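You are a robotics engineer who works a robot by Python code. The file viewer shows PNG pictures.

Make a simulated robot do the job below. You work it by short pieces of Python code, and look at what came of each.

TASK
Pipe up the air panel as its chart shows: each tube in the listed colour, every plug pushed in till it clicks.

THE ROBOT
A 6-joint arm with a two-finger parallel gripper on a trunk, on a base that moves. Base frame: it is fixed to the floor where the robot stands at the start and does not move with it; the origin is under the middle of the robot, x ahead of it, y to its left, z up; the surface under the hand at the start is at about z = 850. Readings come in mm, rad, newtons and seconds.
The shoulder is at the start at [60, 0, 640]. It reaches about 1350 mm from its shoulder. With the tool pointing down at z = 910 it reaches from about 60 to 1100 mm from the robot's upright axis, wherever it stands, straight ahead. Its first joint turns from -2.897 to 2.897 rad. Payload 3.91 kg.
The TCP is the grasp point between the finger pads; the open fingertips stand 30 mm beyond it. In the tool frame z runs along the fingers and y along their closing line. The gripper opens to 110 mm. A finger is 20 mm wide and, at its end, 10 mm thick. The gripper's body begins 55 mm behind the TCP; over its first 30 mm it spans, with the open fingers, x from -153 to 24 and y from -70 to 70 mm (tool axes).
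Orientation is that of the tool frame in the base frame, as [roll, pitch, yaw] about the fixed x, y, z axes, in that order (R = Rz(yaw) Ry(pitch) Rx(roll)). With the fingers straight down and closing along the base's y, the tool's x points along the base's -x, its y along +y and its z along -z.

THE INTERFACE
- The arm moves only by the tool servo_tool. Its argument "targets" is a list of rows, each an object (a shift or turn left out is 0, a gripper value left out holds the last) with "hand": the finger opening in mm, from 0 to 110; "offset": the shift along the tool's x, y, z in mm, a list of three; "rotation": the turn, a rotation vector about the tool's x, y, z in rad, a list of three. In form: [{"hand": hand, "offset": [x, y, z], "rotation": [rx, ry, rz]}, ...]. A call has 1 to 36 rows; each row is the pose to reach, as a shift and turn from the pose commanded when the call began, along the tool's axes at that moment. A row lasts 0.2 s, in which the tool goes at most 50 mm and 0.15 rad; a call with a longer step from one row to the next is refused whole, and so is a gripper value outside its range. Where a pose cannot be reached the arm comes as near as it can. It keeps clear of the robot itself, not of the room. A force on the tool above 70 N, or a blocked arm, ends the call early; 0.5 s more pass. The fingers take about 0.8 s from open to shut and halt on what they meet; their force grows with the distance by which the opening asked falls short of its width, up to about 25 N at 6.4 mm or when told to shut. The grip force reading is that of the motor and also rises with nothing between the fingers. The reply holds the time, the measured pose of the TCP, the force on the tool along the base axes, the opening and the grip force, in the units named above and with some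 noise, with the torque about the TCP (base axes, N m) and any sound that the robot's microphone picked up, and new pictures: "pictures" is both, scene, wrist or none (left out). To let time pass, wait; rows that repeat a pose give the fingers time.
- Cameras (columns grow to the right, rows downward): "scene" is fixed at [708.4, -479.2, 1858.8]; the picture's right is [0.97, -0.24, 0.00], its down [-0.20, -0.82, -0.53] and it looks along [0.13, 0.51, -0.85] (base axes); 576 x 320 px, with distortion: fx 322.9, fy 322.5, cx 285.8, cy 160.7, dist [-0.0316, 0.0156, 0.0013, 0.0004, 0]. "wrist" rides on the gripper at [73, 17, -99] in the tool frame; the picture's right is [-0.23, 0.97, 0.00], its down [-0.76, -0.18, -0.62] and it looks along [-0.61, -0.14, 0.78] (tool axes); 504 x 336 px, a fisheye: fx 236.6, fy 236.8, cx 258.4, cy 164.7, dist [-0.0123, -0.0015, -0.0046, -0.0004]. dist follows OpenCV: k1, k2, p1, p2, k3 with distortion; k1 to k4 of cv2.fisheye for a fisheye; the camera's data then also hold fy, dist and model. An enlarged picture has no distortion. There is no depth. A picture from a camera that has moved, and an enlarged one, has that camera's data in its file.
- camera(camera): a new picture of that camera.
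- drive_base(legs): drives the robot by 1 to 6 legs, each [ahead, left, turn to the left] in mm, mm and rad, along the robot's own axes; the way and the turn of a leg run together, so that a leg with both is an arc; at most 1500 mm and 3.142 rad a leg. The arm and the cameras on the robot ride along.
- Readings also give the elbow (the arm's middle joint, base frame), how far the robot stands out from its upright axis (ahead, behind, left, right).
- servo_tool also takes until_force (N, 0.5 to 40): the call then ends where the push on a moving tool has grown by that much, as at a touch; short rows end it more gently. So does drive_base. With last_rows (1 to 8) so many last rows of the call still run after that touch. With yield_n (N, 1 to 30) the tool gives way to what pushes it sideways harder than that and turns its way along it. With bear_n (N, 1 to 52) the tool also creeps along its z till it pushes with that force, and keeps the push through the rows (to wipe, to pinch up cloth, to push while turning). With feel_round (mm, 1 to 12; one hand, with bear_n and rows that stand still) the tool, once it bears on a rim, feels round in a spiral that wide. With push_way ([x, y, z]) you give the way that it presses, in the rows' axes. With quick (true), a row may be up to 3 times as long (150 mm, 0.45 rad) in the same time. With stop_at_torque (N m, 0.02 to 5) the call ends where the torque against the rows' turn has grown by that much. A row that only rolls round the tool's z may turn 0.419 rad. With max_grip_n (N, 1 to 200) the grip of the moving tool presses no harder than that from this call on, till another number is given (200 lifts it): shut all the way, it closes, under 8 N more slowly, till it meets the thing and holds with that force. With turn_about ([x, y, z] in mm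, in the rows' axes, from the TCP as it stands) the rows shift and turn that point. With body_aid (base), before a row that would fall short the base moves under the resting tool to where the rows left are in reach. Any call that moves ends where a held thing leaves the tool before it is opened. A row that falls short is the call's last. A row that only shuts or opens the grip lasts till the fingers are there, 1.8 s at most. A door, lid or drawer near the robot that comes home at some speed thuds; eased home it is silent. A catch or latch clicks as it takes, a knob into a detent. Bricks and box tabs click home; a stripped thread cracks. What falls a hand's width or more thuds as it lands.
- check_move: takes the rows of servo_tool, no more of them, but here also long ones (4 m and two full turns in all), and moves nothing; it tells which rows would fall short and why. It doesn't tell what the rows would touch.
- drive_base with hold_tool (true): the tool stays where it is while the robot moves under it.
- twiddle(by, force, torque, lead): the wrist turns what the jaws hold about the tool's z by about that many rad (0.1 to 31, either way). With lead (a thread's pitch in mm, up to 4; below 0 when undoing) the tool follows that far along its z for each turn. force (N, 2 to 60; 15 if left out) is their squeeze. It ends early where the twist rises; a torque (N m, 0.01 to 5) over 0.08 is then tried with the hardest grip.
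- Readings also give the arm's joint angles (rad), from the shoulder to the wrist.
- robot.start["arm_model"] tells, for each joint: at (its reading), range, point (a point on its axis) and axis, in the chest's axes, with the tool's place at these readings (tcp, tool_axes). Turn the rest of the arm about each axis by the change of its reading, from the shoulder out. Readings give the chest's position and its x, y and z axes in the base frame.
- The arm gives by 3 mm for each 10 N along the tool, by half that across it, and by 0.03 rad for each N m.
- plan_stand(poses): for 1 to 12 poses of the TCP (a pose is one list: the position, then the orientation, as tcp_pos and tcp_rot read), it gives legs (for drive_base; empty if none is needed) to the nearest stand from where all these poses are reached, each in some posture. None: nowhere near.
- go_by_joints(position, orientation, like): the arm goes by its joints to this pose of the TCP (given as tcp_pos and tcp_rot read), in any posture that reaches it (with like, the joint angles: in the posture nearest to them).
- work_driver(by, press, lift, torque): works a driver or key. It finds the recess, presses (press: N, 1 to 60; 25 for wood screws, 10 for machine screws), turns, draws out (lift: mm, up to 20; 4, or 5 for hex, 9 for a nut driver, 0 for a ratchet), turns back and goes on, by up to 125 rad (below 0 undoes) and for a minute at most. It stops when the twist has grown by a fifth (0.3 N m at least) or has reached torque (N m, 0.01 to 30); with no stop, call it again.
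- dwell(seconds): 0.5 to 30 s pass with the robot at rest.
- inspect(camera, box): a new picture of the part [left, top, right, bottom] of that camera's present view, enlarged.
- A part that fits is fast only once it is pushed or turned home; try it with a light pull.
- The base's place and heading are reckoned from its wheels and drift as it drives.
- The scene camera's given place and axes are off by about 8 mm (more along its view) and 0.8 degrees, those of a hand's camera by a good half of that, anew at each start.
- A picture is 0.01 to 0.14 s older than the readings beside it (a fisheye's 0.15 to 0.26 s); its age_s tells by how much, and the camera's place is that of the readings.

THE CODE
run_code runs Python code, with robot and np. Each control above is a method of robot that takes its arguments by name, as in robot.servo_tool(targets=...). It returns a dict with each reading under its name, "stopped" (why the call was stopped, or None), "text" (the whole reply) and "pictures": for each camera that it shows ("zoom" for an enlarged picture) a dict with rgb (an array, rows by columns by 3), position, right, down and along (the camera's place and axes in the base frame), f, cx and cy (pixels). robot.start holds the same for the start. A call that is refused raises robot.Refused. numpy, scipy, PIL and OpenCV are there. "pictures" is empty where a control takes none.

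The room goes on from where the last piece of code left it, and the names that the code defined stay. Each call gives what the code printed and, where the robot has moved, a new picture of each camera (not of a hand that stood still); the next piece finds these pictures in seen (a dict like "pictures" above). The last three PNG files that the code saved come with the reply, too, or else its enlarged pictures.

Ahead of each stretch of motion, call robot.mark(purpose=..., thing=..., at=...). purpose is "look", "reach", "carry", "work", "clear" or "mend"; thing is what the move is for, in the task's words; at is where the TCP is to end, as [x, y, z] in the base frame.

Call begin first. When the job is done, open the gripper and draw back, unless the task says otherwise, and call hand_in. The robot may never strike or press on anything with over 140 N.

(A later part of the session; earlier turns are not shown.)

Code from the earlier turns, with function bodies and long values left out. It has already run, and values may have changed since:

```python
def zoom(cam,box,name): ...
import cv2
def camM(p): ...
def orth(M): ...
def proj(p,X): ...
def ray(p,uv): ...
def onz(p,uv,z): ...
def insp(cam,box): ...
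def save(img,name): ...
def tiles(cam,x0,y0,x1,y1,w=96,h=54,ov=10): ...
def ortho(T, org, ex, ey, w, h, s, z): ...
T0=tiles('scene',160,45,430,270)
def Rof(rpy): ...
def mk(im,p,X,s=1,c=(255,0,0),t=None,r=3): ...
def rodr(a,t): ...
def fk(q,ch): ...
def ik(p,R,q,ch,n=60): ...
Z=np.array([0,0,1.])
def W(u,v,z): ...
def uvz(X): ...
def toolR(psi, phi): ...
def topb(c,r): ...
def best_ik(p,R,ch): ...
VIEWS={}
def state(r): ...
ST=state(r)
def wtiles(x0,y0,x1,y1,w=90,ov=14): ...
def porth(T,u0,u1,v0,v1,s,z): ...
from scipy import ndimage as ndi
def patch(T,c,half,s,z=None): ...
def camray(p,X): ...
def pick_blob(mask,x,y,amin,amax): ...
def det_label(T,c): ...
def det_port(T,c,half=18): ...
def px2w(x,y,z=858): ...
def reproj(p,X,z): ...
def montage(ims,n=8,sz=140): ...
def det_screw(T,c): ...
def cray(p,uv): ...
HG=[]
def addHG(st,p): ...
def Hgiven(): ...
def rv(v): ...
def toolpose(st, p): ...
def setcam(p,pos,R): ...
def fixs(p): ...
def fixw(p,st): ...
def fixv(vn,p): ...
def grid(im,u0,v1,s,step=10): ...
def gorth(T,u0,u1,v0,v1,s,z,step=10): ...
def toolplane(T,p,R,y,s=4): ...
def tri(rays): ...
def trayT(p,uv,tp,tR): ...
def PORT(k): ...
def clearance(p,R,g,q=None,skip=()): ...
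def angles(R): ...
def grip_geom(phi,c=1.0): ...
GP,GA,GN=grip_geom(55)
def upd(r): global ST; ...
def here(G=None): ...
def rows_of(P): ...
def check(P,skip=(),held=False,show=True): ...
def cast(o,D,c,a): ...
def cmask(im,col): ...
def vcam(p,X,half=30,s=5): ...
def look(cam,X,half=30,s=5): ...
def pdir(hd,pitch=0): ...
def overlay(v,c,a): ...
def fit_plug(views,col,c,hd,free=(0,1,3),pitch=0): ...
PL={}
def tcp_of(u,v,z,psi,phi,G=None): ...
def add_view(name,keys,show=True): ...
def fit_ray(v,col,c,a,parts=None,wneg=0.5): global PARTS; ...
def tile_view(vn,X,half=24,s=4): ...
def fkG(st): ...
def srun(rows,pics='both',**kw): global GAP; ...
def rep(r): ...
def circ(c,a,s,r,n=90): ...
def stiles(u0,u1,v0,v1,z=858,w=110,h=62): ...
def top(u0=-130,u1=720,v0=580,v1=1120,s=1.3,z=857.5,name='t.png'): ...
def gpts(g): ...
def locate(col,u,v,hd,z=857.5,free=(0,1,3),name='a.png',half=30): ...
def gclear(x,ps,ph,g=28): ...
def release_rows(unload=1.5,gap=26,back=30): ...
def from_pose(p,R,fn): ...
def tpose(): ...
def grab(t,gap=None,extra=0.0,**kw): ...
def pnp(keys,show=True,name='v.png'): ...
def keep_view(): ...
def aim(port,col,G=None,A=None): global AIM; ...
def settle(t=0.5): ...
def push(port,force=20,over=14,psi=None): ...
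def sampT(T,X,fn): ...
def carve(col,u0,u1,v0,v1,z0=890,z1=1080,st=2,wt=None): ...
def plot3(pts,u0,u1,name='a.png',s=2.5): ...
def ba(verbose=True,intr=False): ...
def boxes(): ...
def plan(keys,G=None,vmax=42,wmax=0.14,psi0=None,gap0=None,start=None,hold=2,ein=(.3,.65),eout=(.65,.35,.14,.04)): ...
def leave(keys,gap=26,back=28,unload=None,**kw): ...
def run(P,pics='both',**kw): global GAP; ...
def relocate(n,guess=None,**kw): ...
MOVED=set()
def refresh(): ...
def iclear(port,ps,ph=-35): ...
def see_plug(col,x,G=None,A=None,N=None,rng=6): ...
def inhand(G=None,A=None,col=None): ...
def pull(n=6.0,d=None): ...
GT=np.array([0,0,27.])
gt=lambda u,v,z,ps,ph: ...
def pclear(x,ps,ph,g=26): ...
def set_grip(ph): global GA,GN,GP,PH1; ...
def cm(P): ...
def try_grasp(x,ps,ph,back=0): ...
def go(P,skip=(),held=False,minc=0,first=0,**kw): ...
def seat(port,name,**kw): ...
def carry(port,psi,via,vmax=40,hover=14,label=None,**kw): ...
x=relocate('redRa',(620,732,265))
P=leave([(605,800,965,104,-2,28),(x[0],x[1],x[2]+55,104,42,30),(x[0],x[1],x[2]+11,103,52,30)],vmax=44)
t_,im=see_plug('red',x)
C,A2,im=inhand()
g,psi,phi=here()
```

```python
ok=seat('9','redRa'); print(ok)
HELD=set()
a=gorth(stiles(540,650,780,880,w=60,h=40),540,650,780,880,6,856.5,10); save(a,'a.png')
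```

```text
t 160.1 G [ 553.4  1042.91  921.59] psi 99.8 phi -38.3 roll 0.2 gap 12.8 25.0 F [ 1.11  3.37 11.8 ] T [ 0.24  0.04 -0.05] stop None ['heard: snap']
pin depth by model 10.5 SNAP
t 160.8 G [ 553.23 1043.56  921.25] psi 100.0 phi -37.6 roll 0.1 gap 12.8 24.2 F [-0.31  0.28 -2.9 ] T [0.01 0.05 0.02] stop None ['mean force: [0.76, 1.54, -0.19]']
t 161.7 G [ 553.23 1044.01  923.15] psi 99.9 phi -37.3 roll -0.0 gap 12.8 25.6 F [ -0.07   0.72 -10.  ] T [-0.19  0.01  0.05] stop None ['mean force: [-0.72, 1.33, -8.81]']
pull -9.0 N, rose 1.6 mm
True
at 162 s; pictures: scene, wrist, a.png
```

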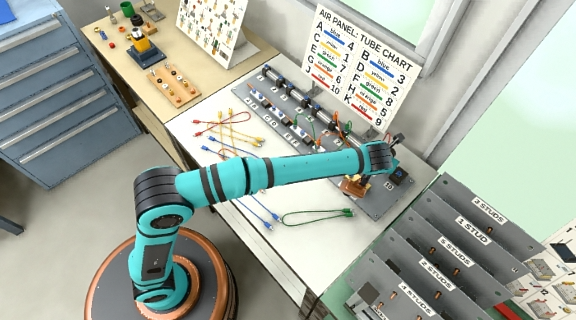

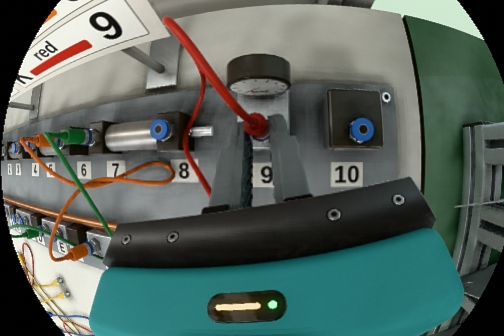

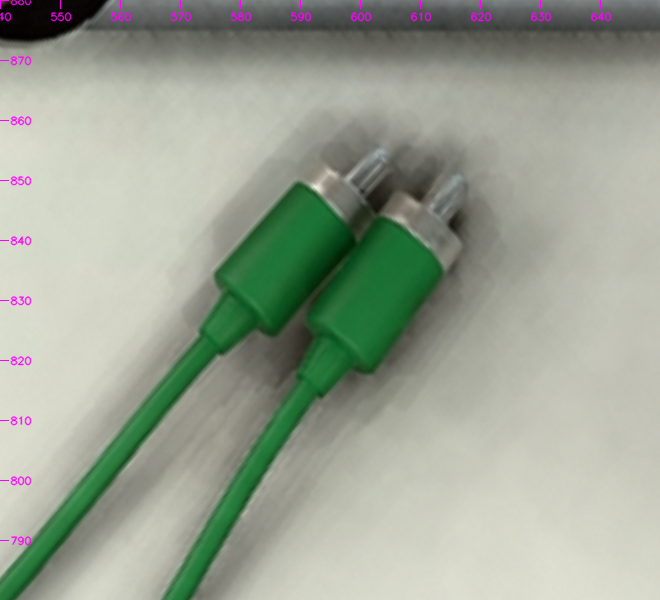

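```python
PL['gr2a'][:4]=[589.9,838.8,856.6,49]; PL['gr2b'][:4]=[604.7,833.4,856.6,55]; MOVED|={'gr2a','gr2b'}
x=PL['gr2a']; HELD={'gr2a','gr2b'}; CUR='green'; set_grip(55)
a=uvz(pdir(49)); yv=uvz(pdir(139)); tq=x[:3]-27*a+3.4*yv
robot.mark(purpose='reach',thing='green tube, first plug',at=tcp_of(*tq,229,55))
P=leave([(560,930,1040,135,-12,20),(tq[0]-3,tq[1]-2,935,212,40,17),(tq[0],tq[1],tq[2]+13,229,55,16)],vmax=44,back=35,psi0=100)
r=go(P,first=3)
t_,im=see_plug('green',x,rng=4); tp,tR=tpose(); save(np.hstack([im,look('wrist',W(*tq),32,5)['rgb']]),'a.png')
```

```text
26 rows; joint margin 0.4 max dq 0.17 min|q5| 0.3 end q [-0.11 -0.07  2.15 -1.15  0.3   1.33] {'finger': (13.6, 'table', 23), 'body': (50.9, 'table', 25), 'lamp': (38.0, 'studs', 3), 'cam': (21.5, 'table', 23), 'wrist': (75.5, 'table', 25), 'forearm': (81.7, 'blu2a', 23)}
t 168.3 G [570.17 819.47 871.42] psi 229.1 phi 55.4 roll 0.3 gap 16.4 0.1 F [ 0.79 -0.42  0.4 ] T [-0.01 -0.02  0.  ] stop None ['mean force: [0.09, 0.0, -0.04]']
plug seen at [590.4  838.59 858.26] from grip: down 13.3 y -2.8 ahead 27.6
at 168 s; pictures: scene, wrist, a.png
```

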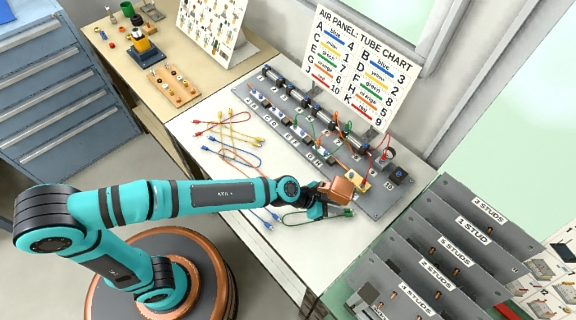

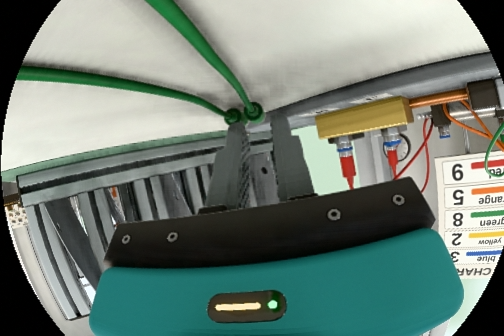

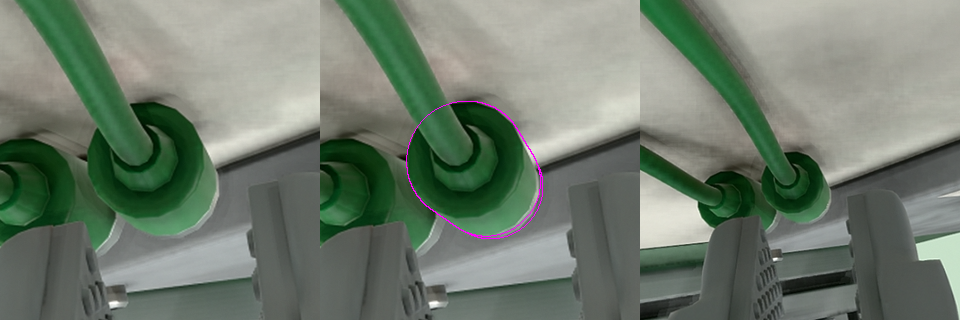

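```python
d0=GN*13.4+np.array([0,0.4,0]); d1=GN*13.4+np.array([0,-2.0,0]); d2=d1+np.array([0,19,0])-GA*9
r=srun([(d0*.6,16),(d0,16),(d1,11),(d1,3),(d1*.7+d2*.3,3),(d1*.25+d2*.75,3),(d2,3),(d2,23),(d2,23)])
g=here()[0]; x=np.r_[g+27.6*a,49,0]; x[2]=857
t_,im=see_plug('green',x,rng=7); save(np.hstack([im,look('wrist',W(*x[:3]),32,5)['rgb']]),'a.png')
```

```text
t 171.0 G [551.72 822.98 857.88] psi 229.0 phi 55.2 roll 0.3 gap 22.6 0.1 F [-0.73 -0.52 -0.7 ] T [-0.01  0.04 -0.02] stop None ['mean force: [-0.15, -0.02, 0.33]']
plug seen at [572.55 840.93 857.18] from grip: down 0.8 y -3.9 ahead 27.2
at 171 s; pictures: scene, wrist, a.png
```

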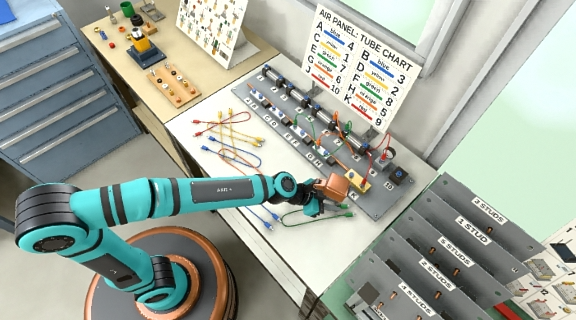

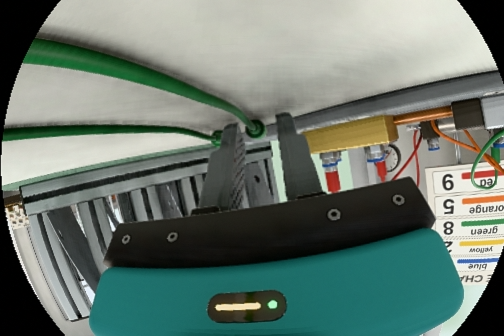

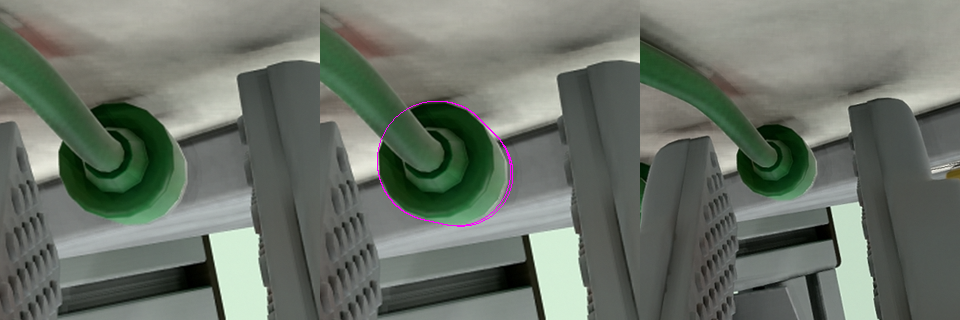

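```python
f=t_+np.array([0,2.0,0])+GA*0.5-GN*0.3
r=srun([(np.array([0,f[1],0])+GA*6,20),(np.array([0,f[1],0])+GA*18,20),(f,20),(f,0)],pics='wrist')
C,A2,im=inhand(); save(im,'b.png')
HELD={'gr2a'}
if 12<r['finger_gap']<13.3:
    g,psi,phi=here()
    r=carry('F',110,[(g[0]-6,g[1]-2,g[2]+45,226,44),(430,830,1010,165,0),(295,905,1010,115,-32),(279,926,975,110,-35)],psi0=229)
    _=top(130,730,560,1130,1.6)
```

```text
t 172.5 G [570.72 844.15 857.51] psi 229.0 phi 55.5 roll 0.3 gap 12.2 24.6 F [-0.05  1.39  1.  ] T [-0.03 -0.03 -0.01] stop None []
in hand: dn -0.20 dy 0.20 r 6.7 pitch 0.0
27 rows; joint margin 0.46 max dq 0.32 min|q5| 0.33 end q [-0.38  0.01  1.84  0.37  0.76  2.48] {'finger': (8.7, 'gr2b', 0), 'body': (50.8, 'table', 0), 'lamp': (67.9, 'or1a', 26), 'cam': (24.7, 'table', 0), 'wrist': (77.5, 'table', 0), 'forearm': (90.9, 'blu2a', 0)}
t 178.0 G [278.27 928.25 937.48] psi 109.9 phi -35.1 roll -0.3 gap 12.2 25.2 F [-0.27 -0.08 -0.5 ] T [ 0.01  0.   -0.01] stop None ['mean force: [-0.06, -0.2, 0.13]']
in hand: dn -0.30 dy 0.20 r 6.7 pitch -1.0
pnp [('L2', 0.3), ('L3', 0.1), ('L5', 0.4), ('L6', 0.3), ('L7', 0.8), ('LA', 0.2), ('LB', 0.1), ('LC', 0.1), ('LD', 0.2), ('P2', 0.4), ('P8', 0.3), ('PA', 0.1), ('PB', 0.1), ('PC', 0.1), ('PD', 0.2), ('PH', 0.5)] [-0.14 -0.04 -0.08] [-0.37  0.6  -1.1 ]
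port - pin [ -0.2   -0.39 -15.03] axis [-0.01 -0.   -1.  ]
at 184 s; pictures: scene, wrist, b.png, a.png, t.png
```

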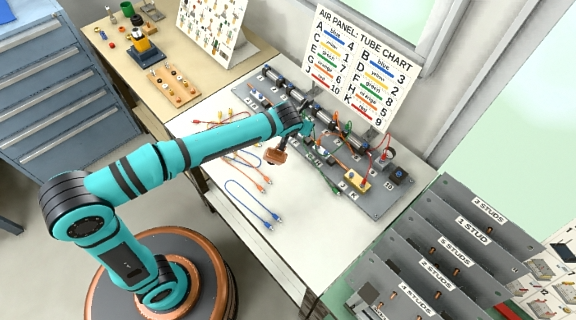

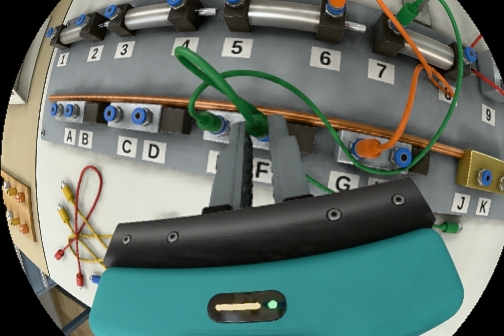

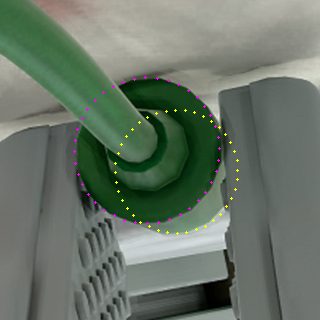

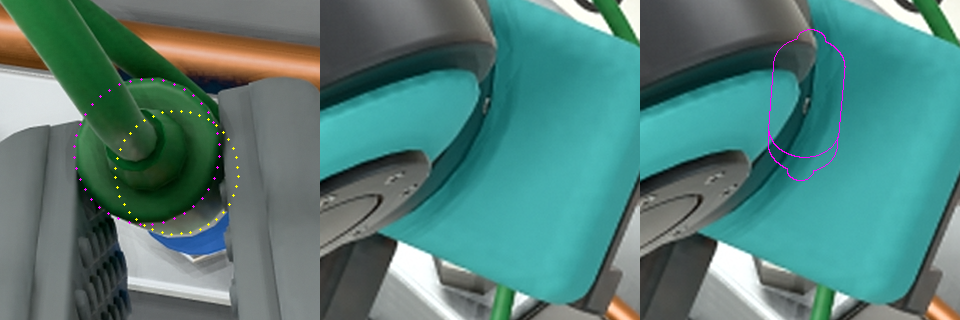

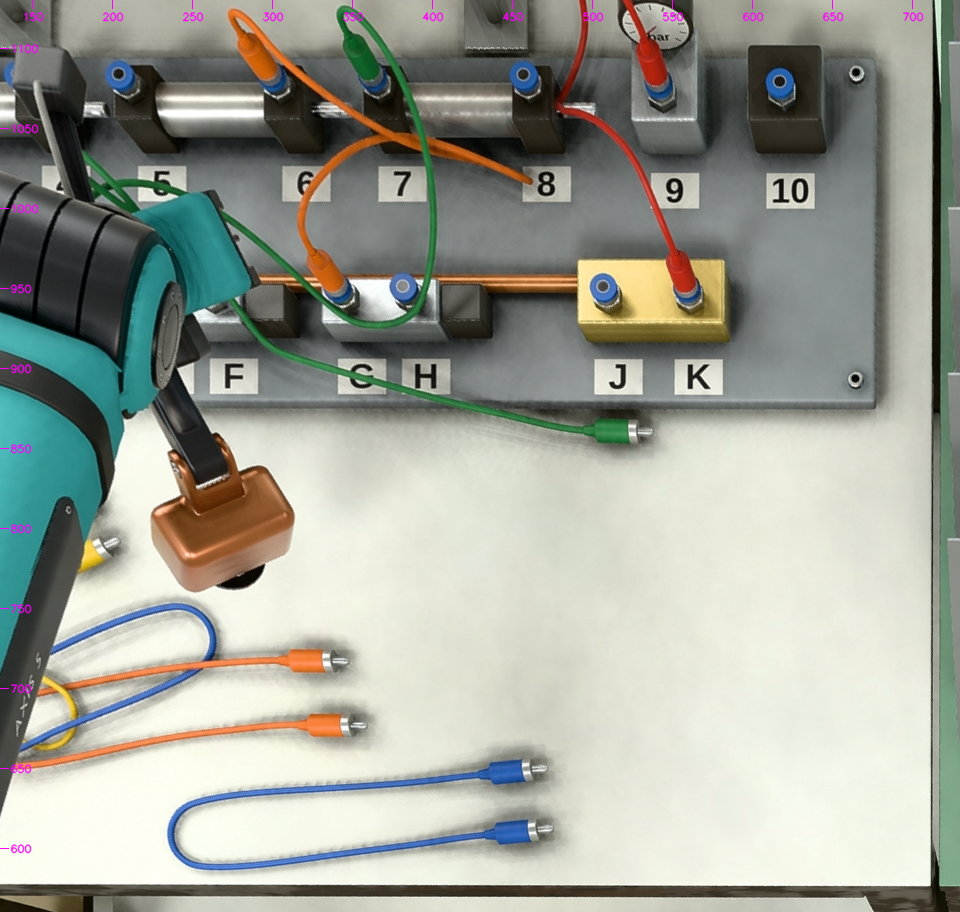

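```python
vw=look('wrist',PORT('F'),45,6); im=vw['rgb'].copy()
for uv in proj(vw,circ(PORT('F'),Z,0,8,40)[0]): cv2.circle(im,(int(uv[0]),int(uv[1])),1,(255,0,255),-1)
vs=look('scene',PORT('F'),45,6); im2=vs['rgb'].copy()
for uv in proj(vs,circ(PORT('F'),Z,0,8,40)[0]): cv2.circle(im2,(int(uv[0]),int(uv[1])),1,(255,0,255),-1)
save(np.hstack([im,im2]),'a.png')
```

```text
at 187 s; pictures: a.png
```

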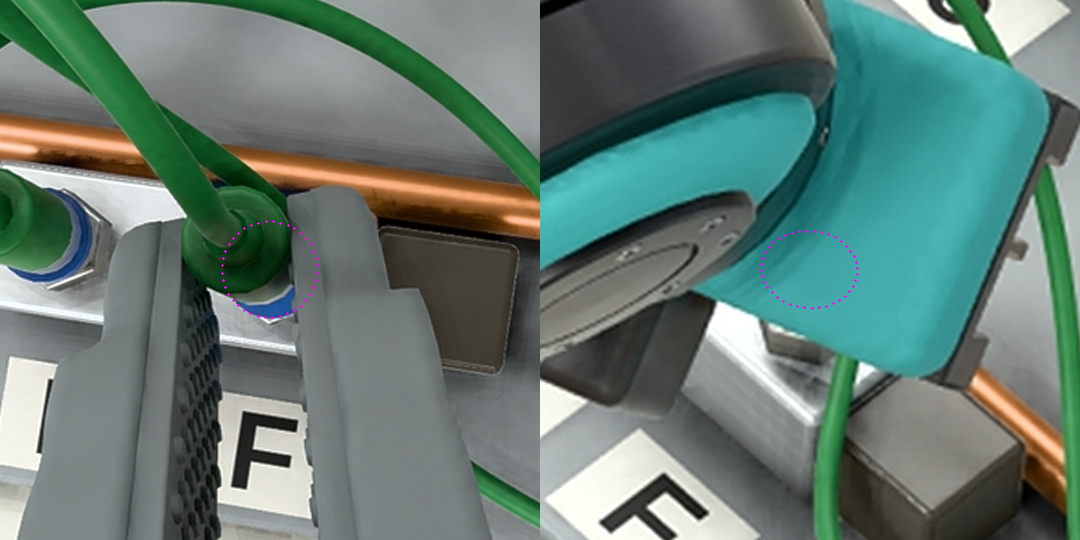

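```python
ok=seat('F','gr2a'); print(ok)
HELD=set()
save(gorth(stiles(400,600,810,950,w=70,h=45),400,600,810,950,4.5,856.5,10),'b.png')
x=relocate('gr2b',(515,860,0))
```

```text
t 189.5 G [278.09 926.81 916.48] psi 109.7 phi -35.8 roll -0.1 gap 12.2 25.6 F [0.34 1.07 1.5 ] T [0.15 0.01 0.  ] stop stopped in row 11: the force on the tool changed by as much as was asked; the commanded pose now lies on the row's line, as far along as the tool got ['heard: snap', "stopped in row 11: the force on the tool changed by as much as was asked; the commanded pose now lies on the row's line, as far along as the tool got"]
pin depth by model 6.0 SNAP
t 190.5 G [278.33 927.2  916.42] psi 110.0 phi -35.2 roll 0.0 gap 12.2 24.5 F [ 1.94  5.99 -4.3 ] T [ 0.14 -0.11 -0.08] stop None ['mean force: [5.02, -0.21, -3.61]']
pull -3.6 N, rose -0.1 mm
True
green [518.11 864.33 856.6   -7.75   0.  ] -141
at 191 s; pictures: scene, wrist, b.png, a.png
```

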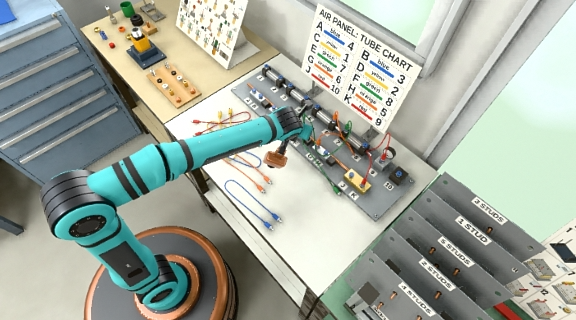

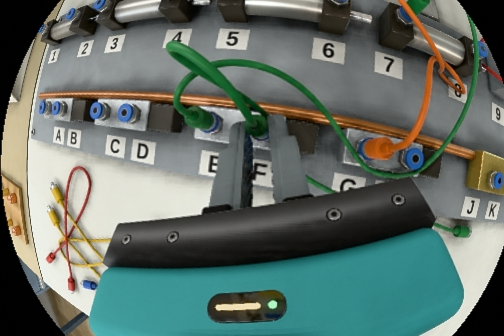

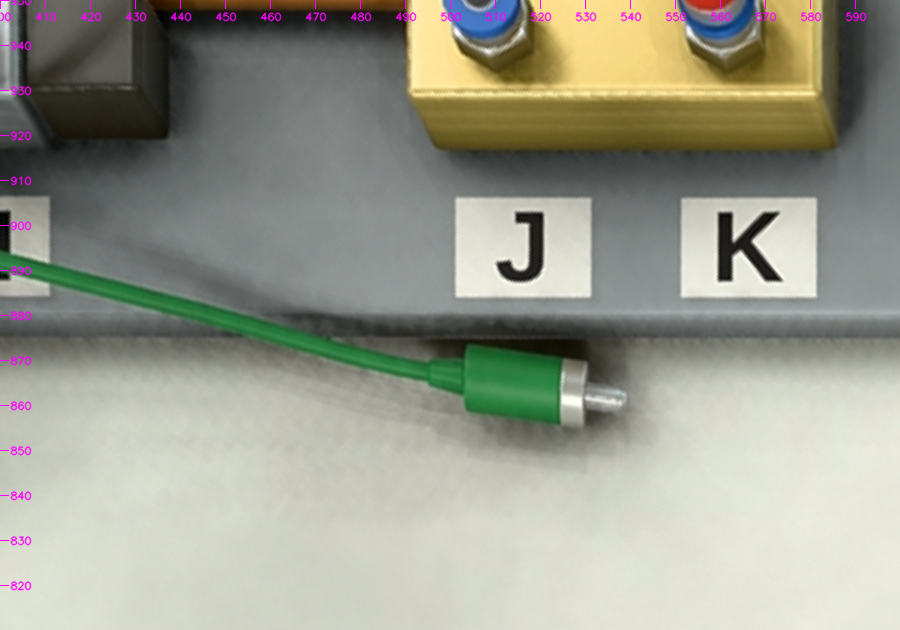

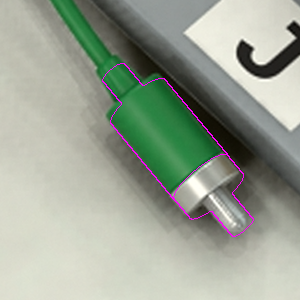

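```python
HELD={'gr2b'}
tg=(436,878.5,869)
robot.mark(purpose='reach',thing='green tube, second plug (draw it off the panel edge)',at=tcp_of(*tg,166,5,GT))
P=leave([(350,860,1000,132,-18,22),(*gt(432,874,945,162,3),18),(*gt(tg[0],tg[1],tg[2]+16,166,5),18)],vmax=42,back=32,psi0=110)
r=go(P,first=3)
def tube_pts(col,X,half=22,zs=np.arange(-16,16.1,.5)):
    """where the tube crosses the tool's y-z plane through X, from both cameras"""
    tp,tR=tpose(); ey=tR[:,1]; vs=[look('wrist',X,half,6),look('scene',X,half,6)]
    yy,zz=np.meshgrid(np.arange(-14,14.1,.5),zs); Q=X+yy[...,None]*ey+zz[...,None]*Z; S=1; ims=[]
    for v in vs:
        uv=proj(v,Q).astype(np.float32); S=S*cv2.remap(cmask(v['rgb'],col).astype(np.float32),uv[...,0],uv[...,1],cv2.INTER_LINEAR)
    Y=(Q*S[...,None]).sum((0,1))/max(S.sum(),1e-6) if S.sum()>3 else X
    for v in vs: im=v['rgb'].copy(); mk(im,v,Y,c=(255,0,255),r=2); ims.append(im)
    save(np.hstack(ims),'a.png'); print('tube at',uvz(Y),S.sum()); return Y
Y=tube_pts('green',W(*tg))
```

```text
16 rows; joint margin 0.54 max dq 0.16 min|q5| 0.78 end q [-0.26  0.17  1.66 -0.09  1.31  1.61] {'finger': (14.5, 'valves', 15), 'body': (59.4, 'RG', 13), 'lamp': (58.0, 'RK', 13), 'cam': (63.8, 'RG', 15), 'wrist': (94.9, 'RG', 15), 'forearm': (129.2, 'RG', 13)}
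t 194.6 G [430.54 878.56 886.96] psi 166.0 phi 5.0 roll -0.2 gap 17.8 0.1 F [-0.23 -0.22  0.1 ] T [ 0.01  0.02 -0.02] stop None ['mean force: [0.37, -0.18, 0.24]']
tube at [435.97 878.44 869.  ] 0.16089736
at 195 s; pictures: scene, wrist, a.png
```

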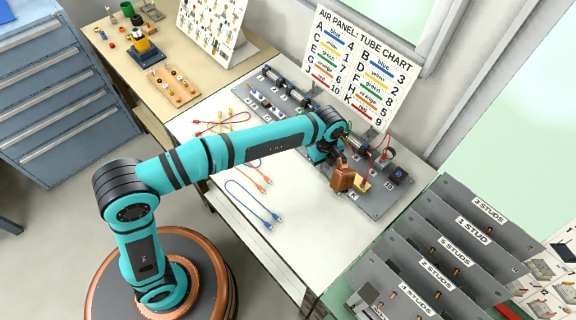

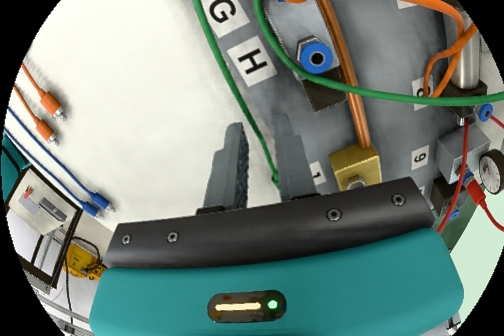

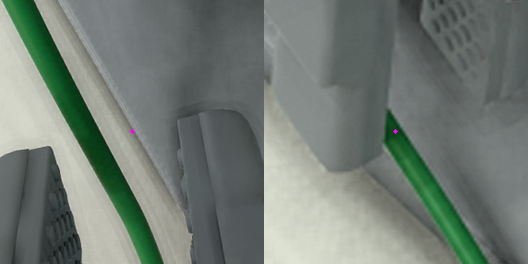

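```python
d=ST['R'].T@(-Z*15)+np.array([0,-4.5,0])
r=srun([(d*.6,18),(d,14),(d,1.5)],pics='none')
r['pictures']=robot.camera(camera='wrist')['pictures']; upd(r); HG.pop()
g=here(GT)[0]
robot.mark(purpose='carry',thing='green tube, second plug, onto the open table',at=tcp_of(415,765,868,190,20,GT))
P=plan([(g[0]-3,g[1]-25,g[2]+22,170,7,1.5),(418,785,885,186,17,1.5),(412,768,868,192,20,1.5)],G=GT,vmax=24)
r=go(P,held=True)
_=top(300,640,680,960,2.6)
```

```text
t 195.9 G [430.03 874.74 871.69] psi 166.0 phi 5.0 roll -0.4 gap 3.1 24.8 F [-0.85 -0.11  0.1 ] T [-0.01 -0.02  0.  ] stop None []
12 rows; joint margin 0.59 max dq 0.06 min|q5| 1.12 end q [-0.35 -0.05  1.98 -0.37  1.12  1.37] {'finger': (10.1, 'panel', 0), 'body': (53.7, 'RG', 3), 'lamp': (53.9, 'RK', 0), 'cam': (55.5, 'RG', 0), 'wrist': (89.6, 'RG', 0), 'forearm': (123.3, 'RG', 0)}
t 198.4 G [406.93 768.13 867.  ] psi 192.0 phi 19.9 roll 0.2 gap 3.1 24.5 F [-0.04  0.36  0.4 ] T [ 0.01  0.03 -0.02] stop None ['mean force: [0.32, 0.45, -0.38]']
at 198 s; pictures: scene, wrist, t.png
```

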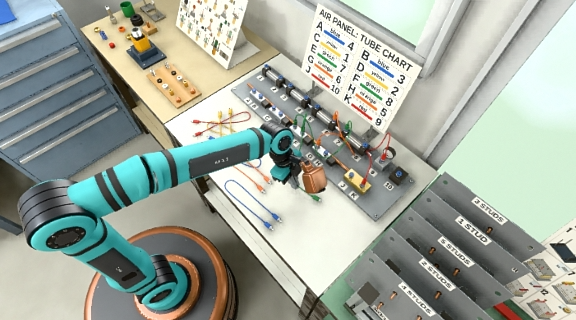

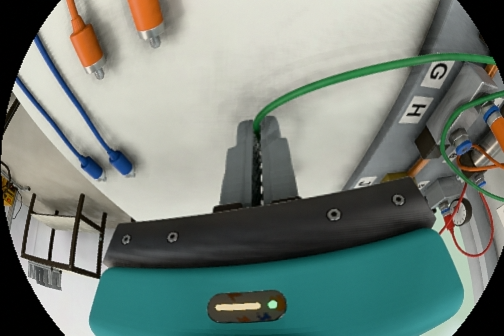

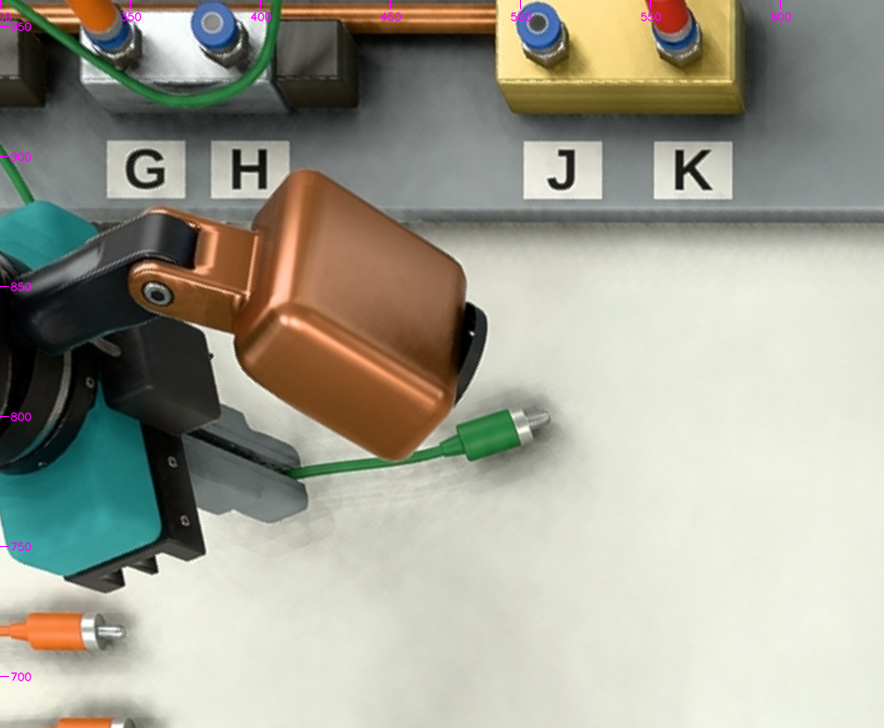

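```python
robot.mark(purpose='reach',thing='green tube, second plug',at=tcp_of(491,794,857,188,55))
P=leave([(470,790,893,187,52,28)],gap=26,back=12,unload=0,psi0=192,vmax=30)[1:]
r=go(P)
x=relocate('gr2b',(491,794,5),half=40)
```

```text
12 rows; joint margin 0.55 max dq 0.14 min|q5| 1.12 end q [-0.43 -0.    2.02 -1.    1.17  1.83] {'finger': (12.0, 'table', 0), 'body': (69.2, 'panel', 11), 'lamp': (127.9, 'RK', 0), 'cam': (53.8, 'table', 11), 'wrist': (98.9, 'or1a', 9), 'forearm': (118.7, 'or1a', 11)}
t 201.2 G [469.48 789.24 893.65] psi 187.1 phi 52.1 roll -0.1 gap 27.8 0.0 F [-0.41 -0.12  0.2 ] T [ 0.    0.02 -0.02] stop None ['mean force: [0.08, 0.42, 0.13]']
green [470.74 884.46 856.6  -87.36   0.  ] 0
at 201 s; pictures: scene, wrist, a.png
```

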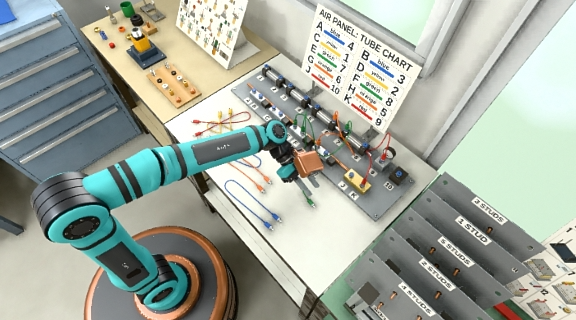

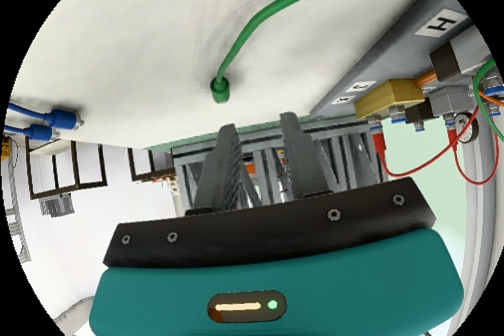

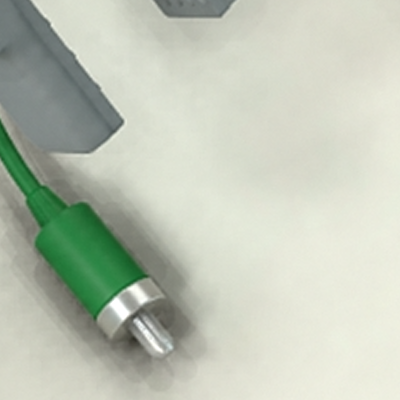

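```python
def locate(col,u,v,hd,z=856.6,free=(0,1,3),name='a.png',half=30):
    vs=look('scene',W(u,v,z),half,4); M=cmask(vs['rgb'],col)>.5
    B=ndi.binary_opening(M,structure=cv2.getStructuringElement(cv2.MORPH_ELLIPSE,(39,39))); n=M.shape[0]
    b=pick_blob(B,n/2,n/2,1500,9000)
    X=onz(vs,(b[1],b[2]),z) if b else W(u,v,z)
    vs=look('scene',X,28,4); M=cmask(vs['rgb'],col).ravel()
    def c(h):
        a=pdir(h); lab=cast(vs['position'],vs['D'],X+a*2.2,a)[0]; return (0.5-M)[lab==1].sum()+.5*M[lab==2].sum()
    h=min(np.arange(hd-85,hd+86,10),key=c)
    x,cs=fit_plug([vs],col,X+pdir(h)*2.2,h,free=free)
    print(col,x,round(cs)); im=overlay(vs,W(*x[:3]),pdir(x[3],x[4]))
    if name: save(im,name)
    assert cs<-100,'plug not found'
    return x,vs
x=relocate('gr2b',(485,772,0),half=45)
for ps in(x[3]+180,x[3]+188): pclear(x,ps,55)
for ps in(50,58,92,100,110,125): iclear('8',ps)
save(cv2.resize(insp('scene',[290,105,410,205])['rgb'],None,fx=2,fy=2,interpolation=cv2.INTER_CUBIC),'b.png')
```

```text
green [488.86 768.13 856.6   -6.27   0.  ] -136
173.7316819380082 55 margin 0.53 [-0.42  0.06  2.04 -1.01  1.31  2.03] {'finger': (0.6, 'table'), 'cam': (8.5, 'table')}
181.7316819380082 55 margin 0.48 [-0.41  0.02  2.08 -1.07  1.2   1.97] {'finger': (0.6, 'table'), 'cam': (8.5, 'table')}
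8 50 -35 margin 0.59 [-0.32  0.26  1.55 -0.41  0.82 -2.41] {'body': (27.1, 'R7'), 'lamp': (0.2, 'PG')}
8 58 -35 margin 0.39 [-0.3   0.25  1.57 -0.3   0.76 -2.61] {'lamp': (0.2, 'RG')}
8 92 -35 margin 0.34 [-0.19  0.25  1.58  0.28  0.75  2.66] {}
8 100 -35 margin 0.55 [-0.16  0.26  1.56  0.39  0.81  2.45] {'lamp': (21.0, 'PK')}
8 110 -35 margin 0.78 [-0.14  0.28  1.53  0.49  0.9   2.22] {'lamp': (6.7, 'PK')}
8 125 -35 margin 0.94 [-0.11  0.33  1.46  0.58  1.06  1.94] {'lamp': (2.2, 'PK')}
at 201 s; pictures: a.png, b.png
```

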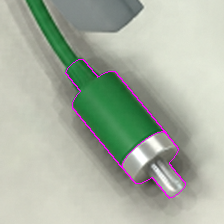

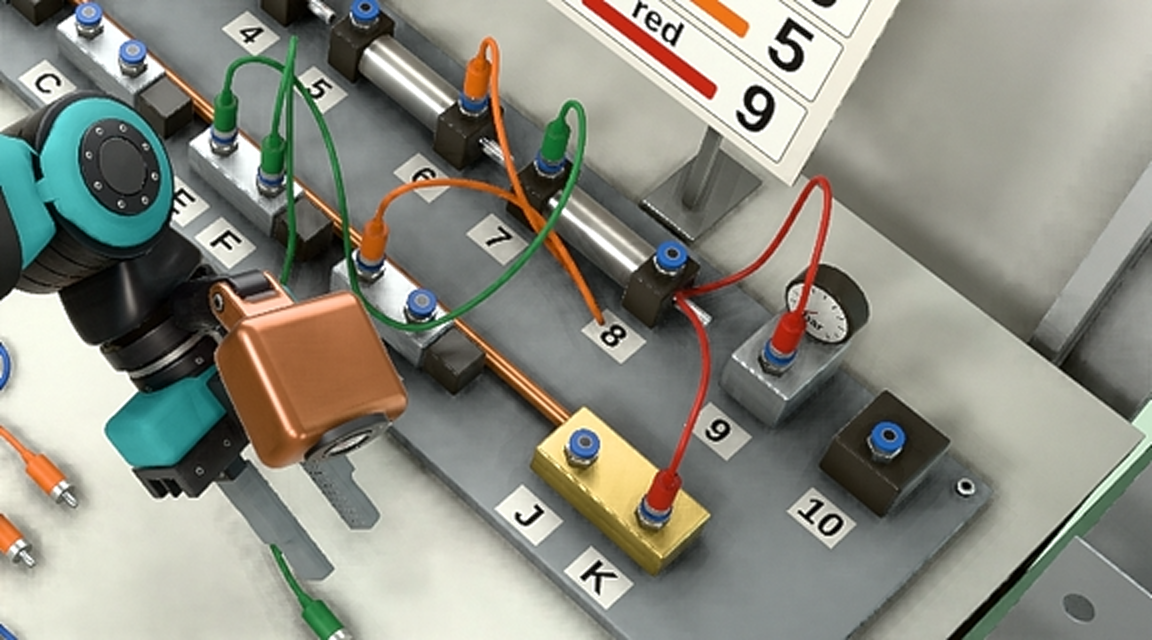

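```python
P=plan([(x[0]-2,x[1]+1,x[2]+26,178,55,28),(x[0],x[1],x[2]+11,177,55,28)],vmax=26)
r=go(P)
t_,im=see_plug('green',x); save(im,'a.png')
```

```text
8 rows; joint margin 0.52 max dq 0.06 min|q5| 1.2 end q [-0.42  0.04  2.04 -1.03  1.27  1.99] {'finger': (11.6, 'table', 5), 'body': (47.4, 'panel', 7), 'lamp': (155.8, 'RK', 5), 'cam': (19.5, 'table', 5), 'wrist': (71.9, 'or1a', 7), 'forearm': (86.7, 'or1a', 7)}
t 202.9 G [488.12 767.55 866.99] psi 176.9 phi 54.9 roll 0.1 gap 27.8 0.1 F [0.1 0.4 0.4] T [ 0.03 -0.01 -0.01] stop None ['mean force: [-0.3, 0.1, -0.53]']
plug seen at [488.69 766.5  857.17] from grip: down 9.8 y -1.0 ahead 0.6
at 203 s; pictures: scene, wrist, a.png
```

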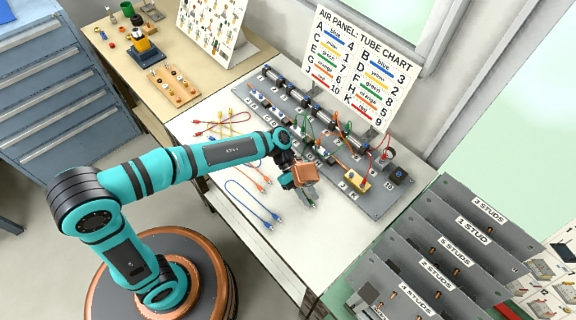

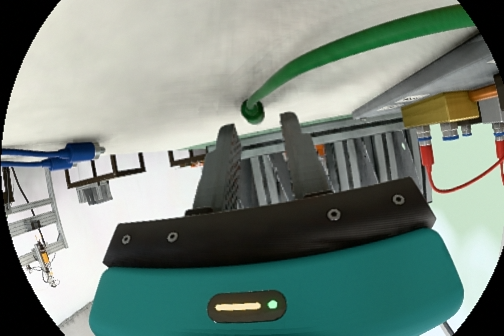

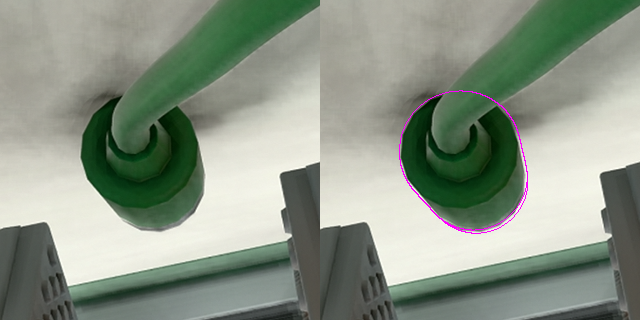

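```python
r=grab(t_+GA*1.0,extra=0.3,pics='wrist')
C,A2,im=inhand(); save(im,'b.png')
if 12<r['finger_gap']<13.3:
    g,psi,phi=here()
    r=carry('8',93,[(g[0]-2,g[1]+3,g[2]+50,172,42),(455,880,1090,125,-12),(462,1020,1090,96,-34),(471,1046,1000,93,-35)],psi0=177)
    save(cv2.resize(insp('scene',[280,95,410,205])['rgb'],None,fx=1.8,fy=1.8,interpolation=cv2.INTER_CUBIC),'c.png')
```

```text
t 204.5 G [490.93 767.31 856.4 ] psi 176.9 phi 55.1 roll 0.0 gap 12.6 24.8 F [0.  0.  1.1] T [-0.01 -0.03  0.01] stop None []
in hand: dn -0.50 dy 0.20 r 6.8 pitch -1.0
25 rows; joint margin 0.31 max dq 0.15 min|q5| 0.8 end q [-0.18  0.24  1.54  0.28  0.8   2.65] {'finger': (9.6, 'table', 0), 'body': (48.1, 'panel', 0), 'lamp': (44.8, 'PK', 22), 'cam': (24.2, 'table', 0), 'wrist': (76.0, 'or1a', 0), 'forearm': (91.6, 'or1a', 0)}
t 209.6 G [ 470.88 1046.4   947.02] psi 93.2 phi -35.0 roll 0.1 gap 12.8 25.1 F [-0.74  0.73 -0.1 ] T [ 0.   -0.01  0.01] stop None ['mean force: [-0.22, 0.27, -0.06]']
in hand: dn -0.50 dy 0.20 r 6.8 pitch -0.5
pnp [('L10', 0.3), ('L4', 0.2), ('L6', 3.3), ('L7', 5.3), ('L9', 0.4), ('P10', 0.0), ('P4', 0.1), ('P5', 0.3), ('PD', 0.0)] [-0.89  0.01  1.54] [0.08 0.28 1.64]
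port - pin [  2.66   1.13 -16.2 ] axis [ 0.  0. -1.]
at 210 s; pictures: scene, wrist, b.png, a.png, c.png
```

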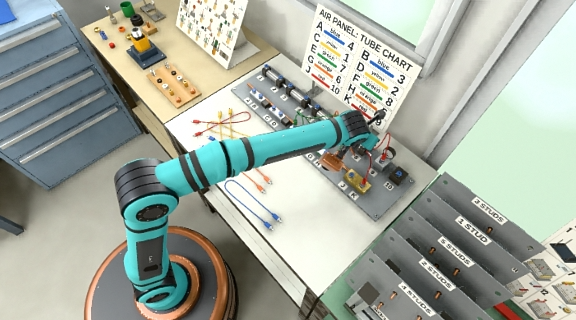

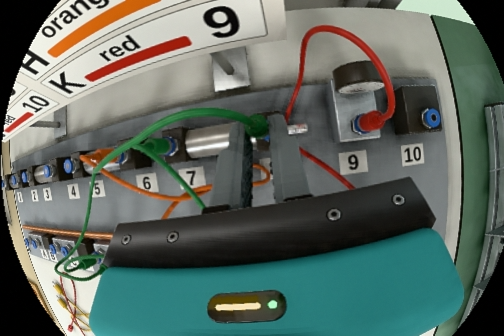

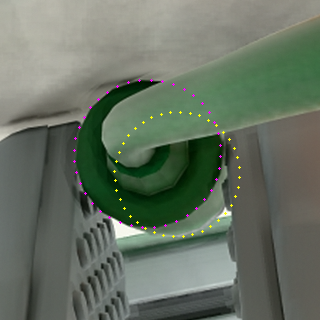

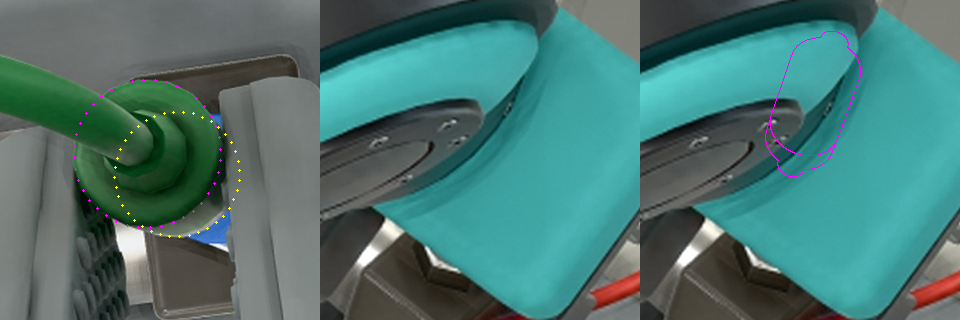

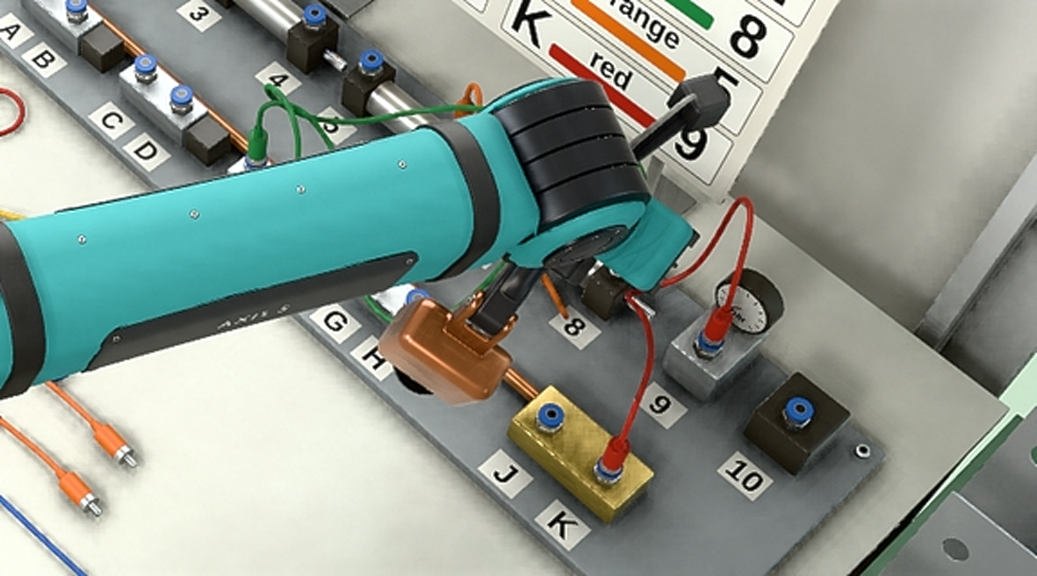

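```python
ok=seat('8','gr2b'); print(ok)
HELD=set()
TS=[fixs(p) for p in T0]
save(gorth(TS,90,290,630,770,6,856,50),'a.png')
TW1=[fixv('w1',p) for p in VIEWS['w1']['tiles']]
save(gorth(TW1,90,290,630,770,6,856,50),'b.png')
```

```text
t 212.2 G [ 473.6  1046.77  923.86] psi 93.0 phi -35.7 roll -0.1 gap 12.8 24.8 F [-3.17  1.91 17.5 ] T [0.31 0.07 0.11] stop None ['heard: snap']
pin depth by model 7.0 SNAP
t 212.8 G [ 474.05 1047.72  924.86] psi 92.9 phi -34.7 roll -0.2 gap 12.8 24.9 F [-3.54 -3.89 -2.2 ] T [-0.09  0.08  0.06] stop None ['mean force: [-3.86, 1.91, 0.31]']
t 213.5 G [ 474.23 1047.68  924.76] psi 93.0 phi -34.4 roll -0.3 gap 12.8 24.7 F [-2.01 -3.35 -7.6 ] T [-0.23  0.08  0.04] stop None ['mean force: [-4.26, 1.18, -6.22]']
pull -6.6 N, rose 0.9 mm
True
at 214 s; pictures: scene, wrist, a.png, b.png
```

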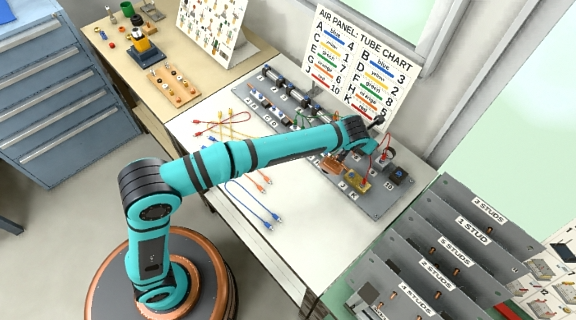

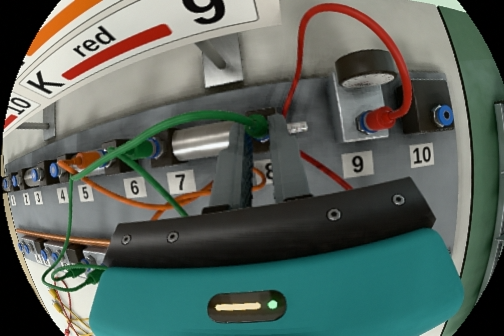

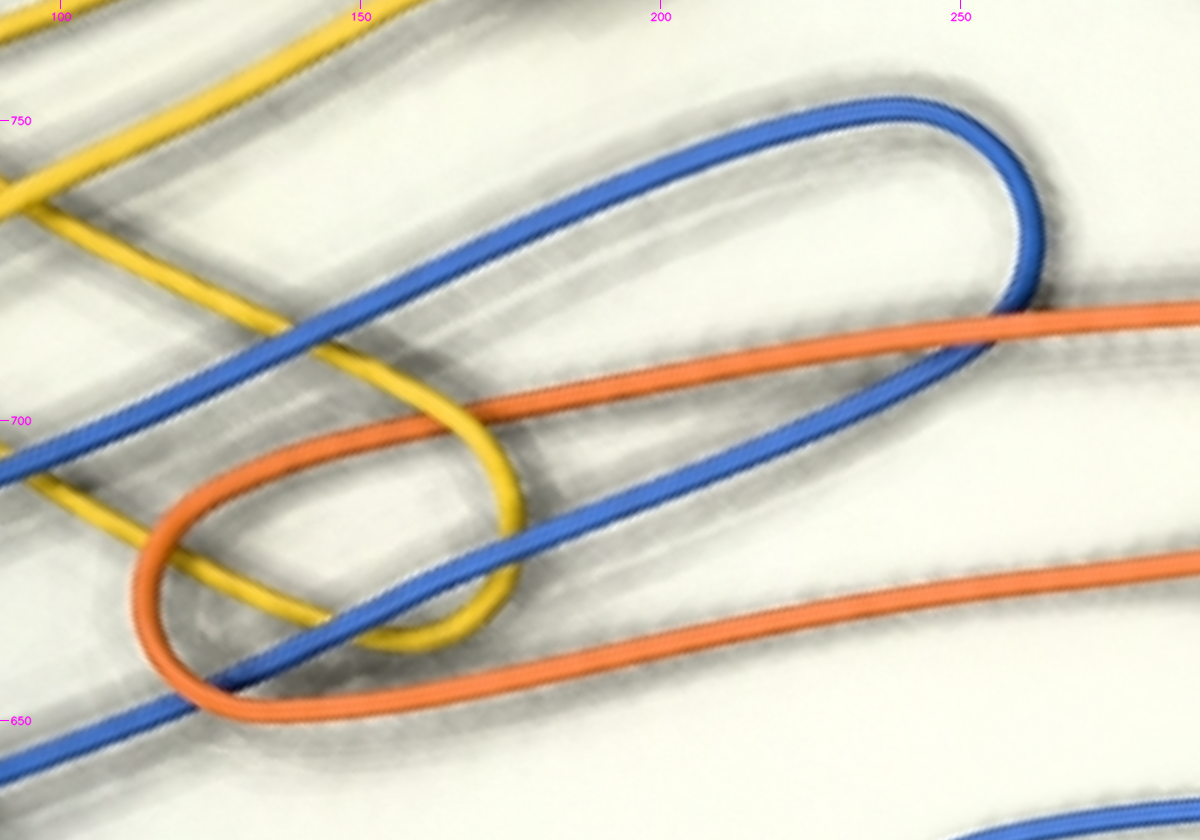

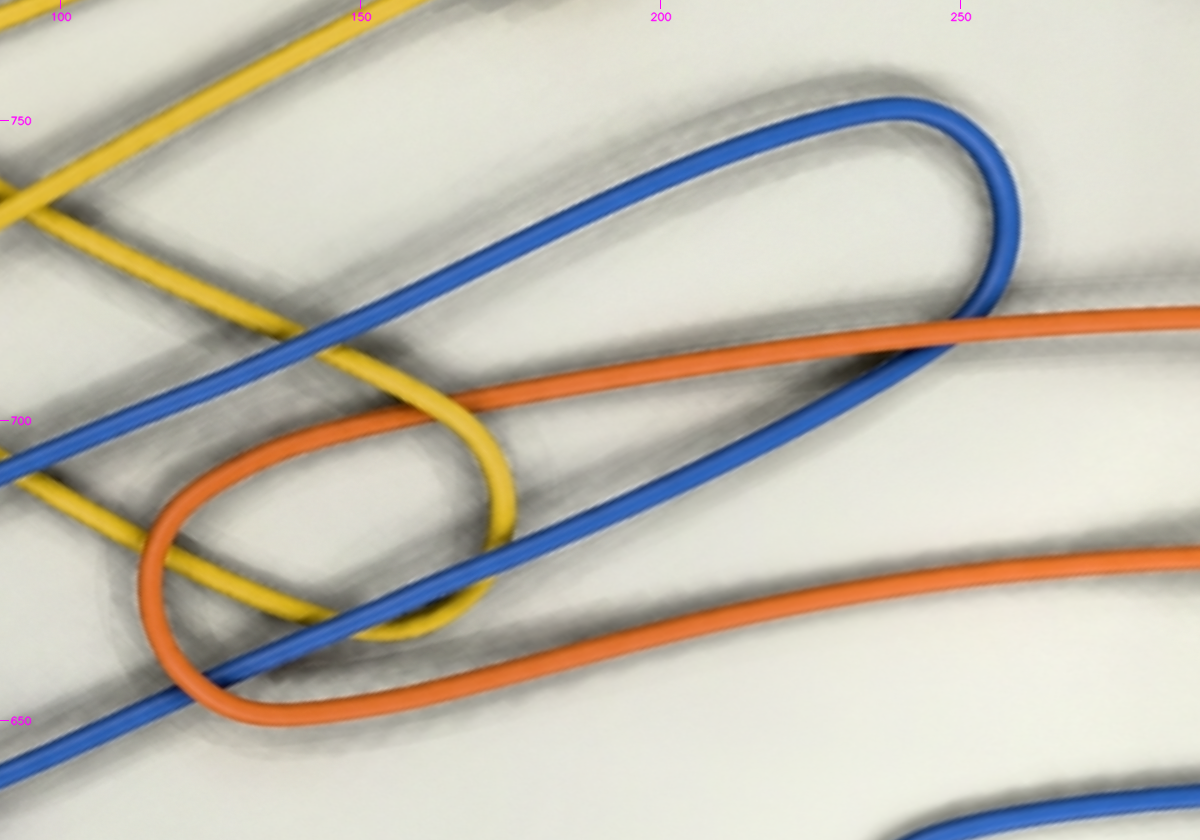

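```python
TW0=[fixv('w0',p) for p in VIEWS['w0']['tiles']]
save(np.hstack([gorth(TS,-35,110,680,800,5,856,50),gorth(TW0,-35,110,680,800,5,856,50)]),'a.png')
save(np.hstack([gorth(TS,-10,35,720,765,11,858,50),gorth(TW0,-10,35,720,765,11,858,50),gorth(TW1,-10,35,720,765,11,858,50)]),'b.png')
_=top(-130,520,570,900,1.9)
```

```text
at 214 s; pictures: a.png, b.png, t.png
```

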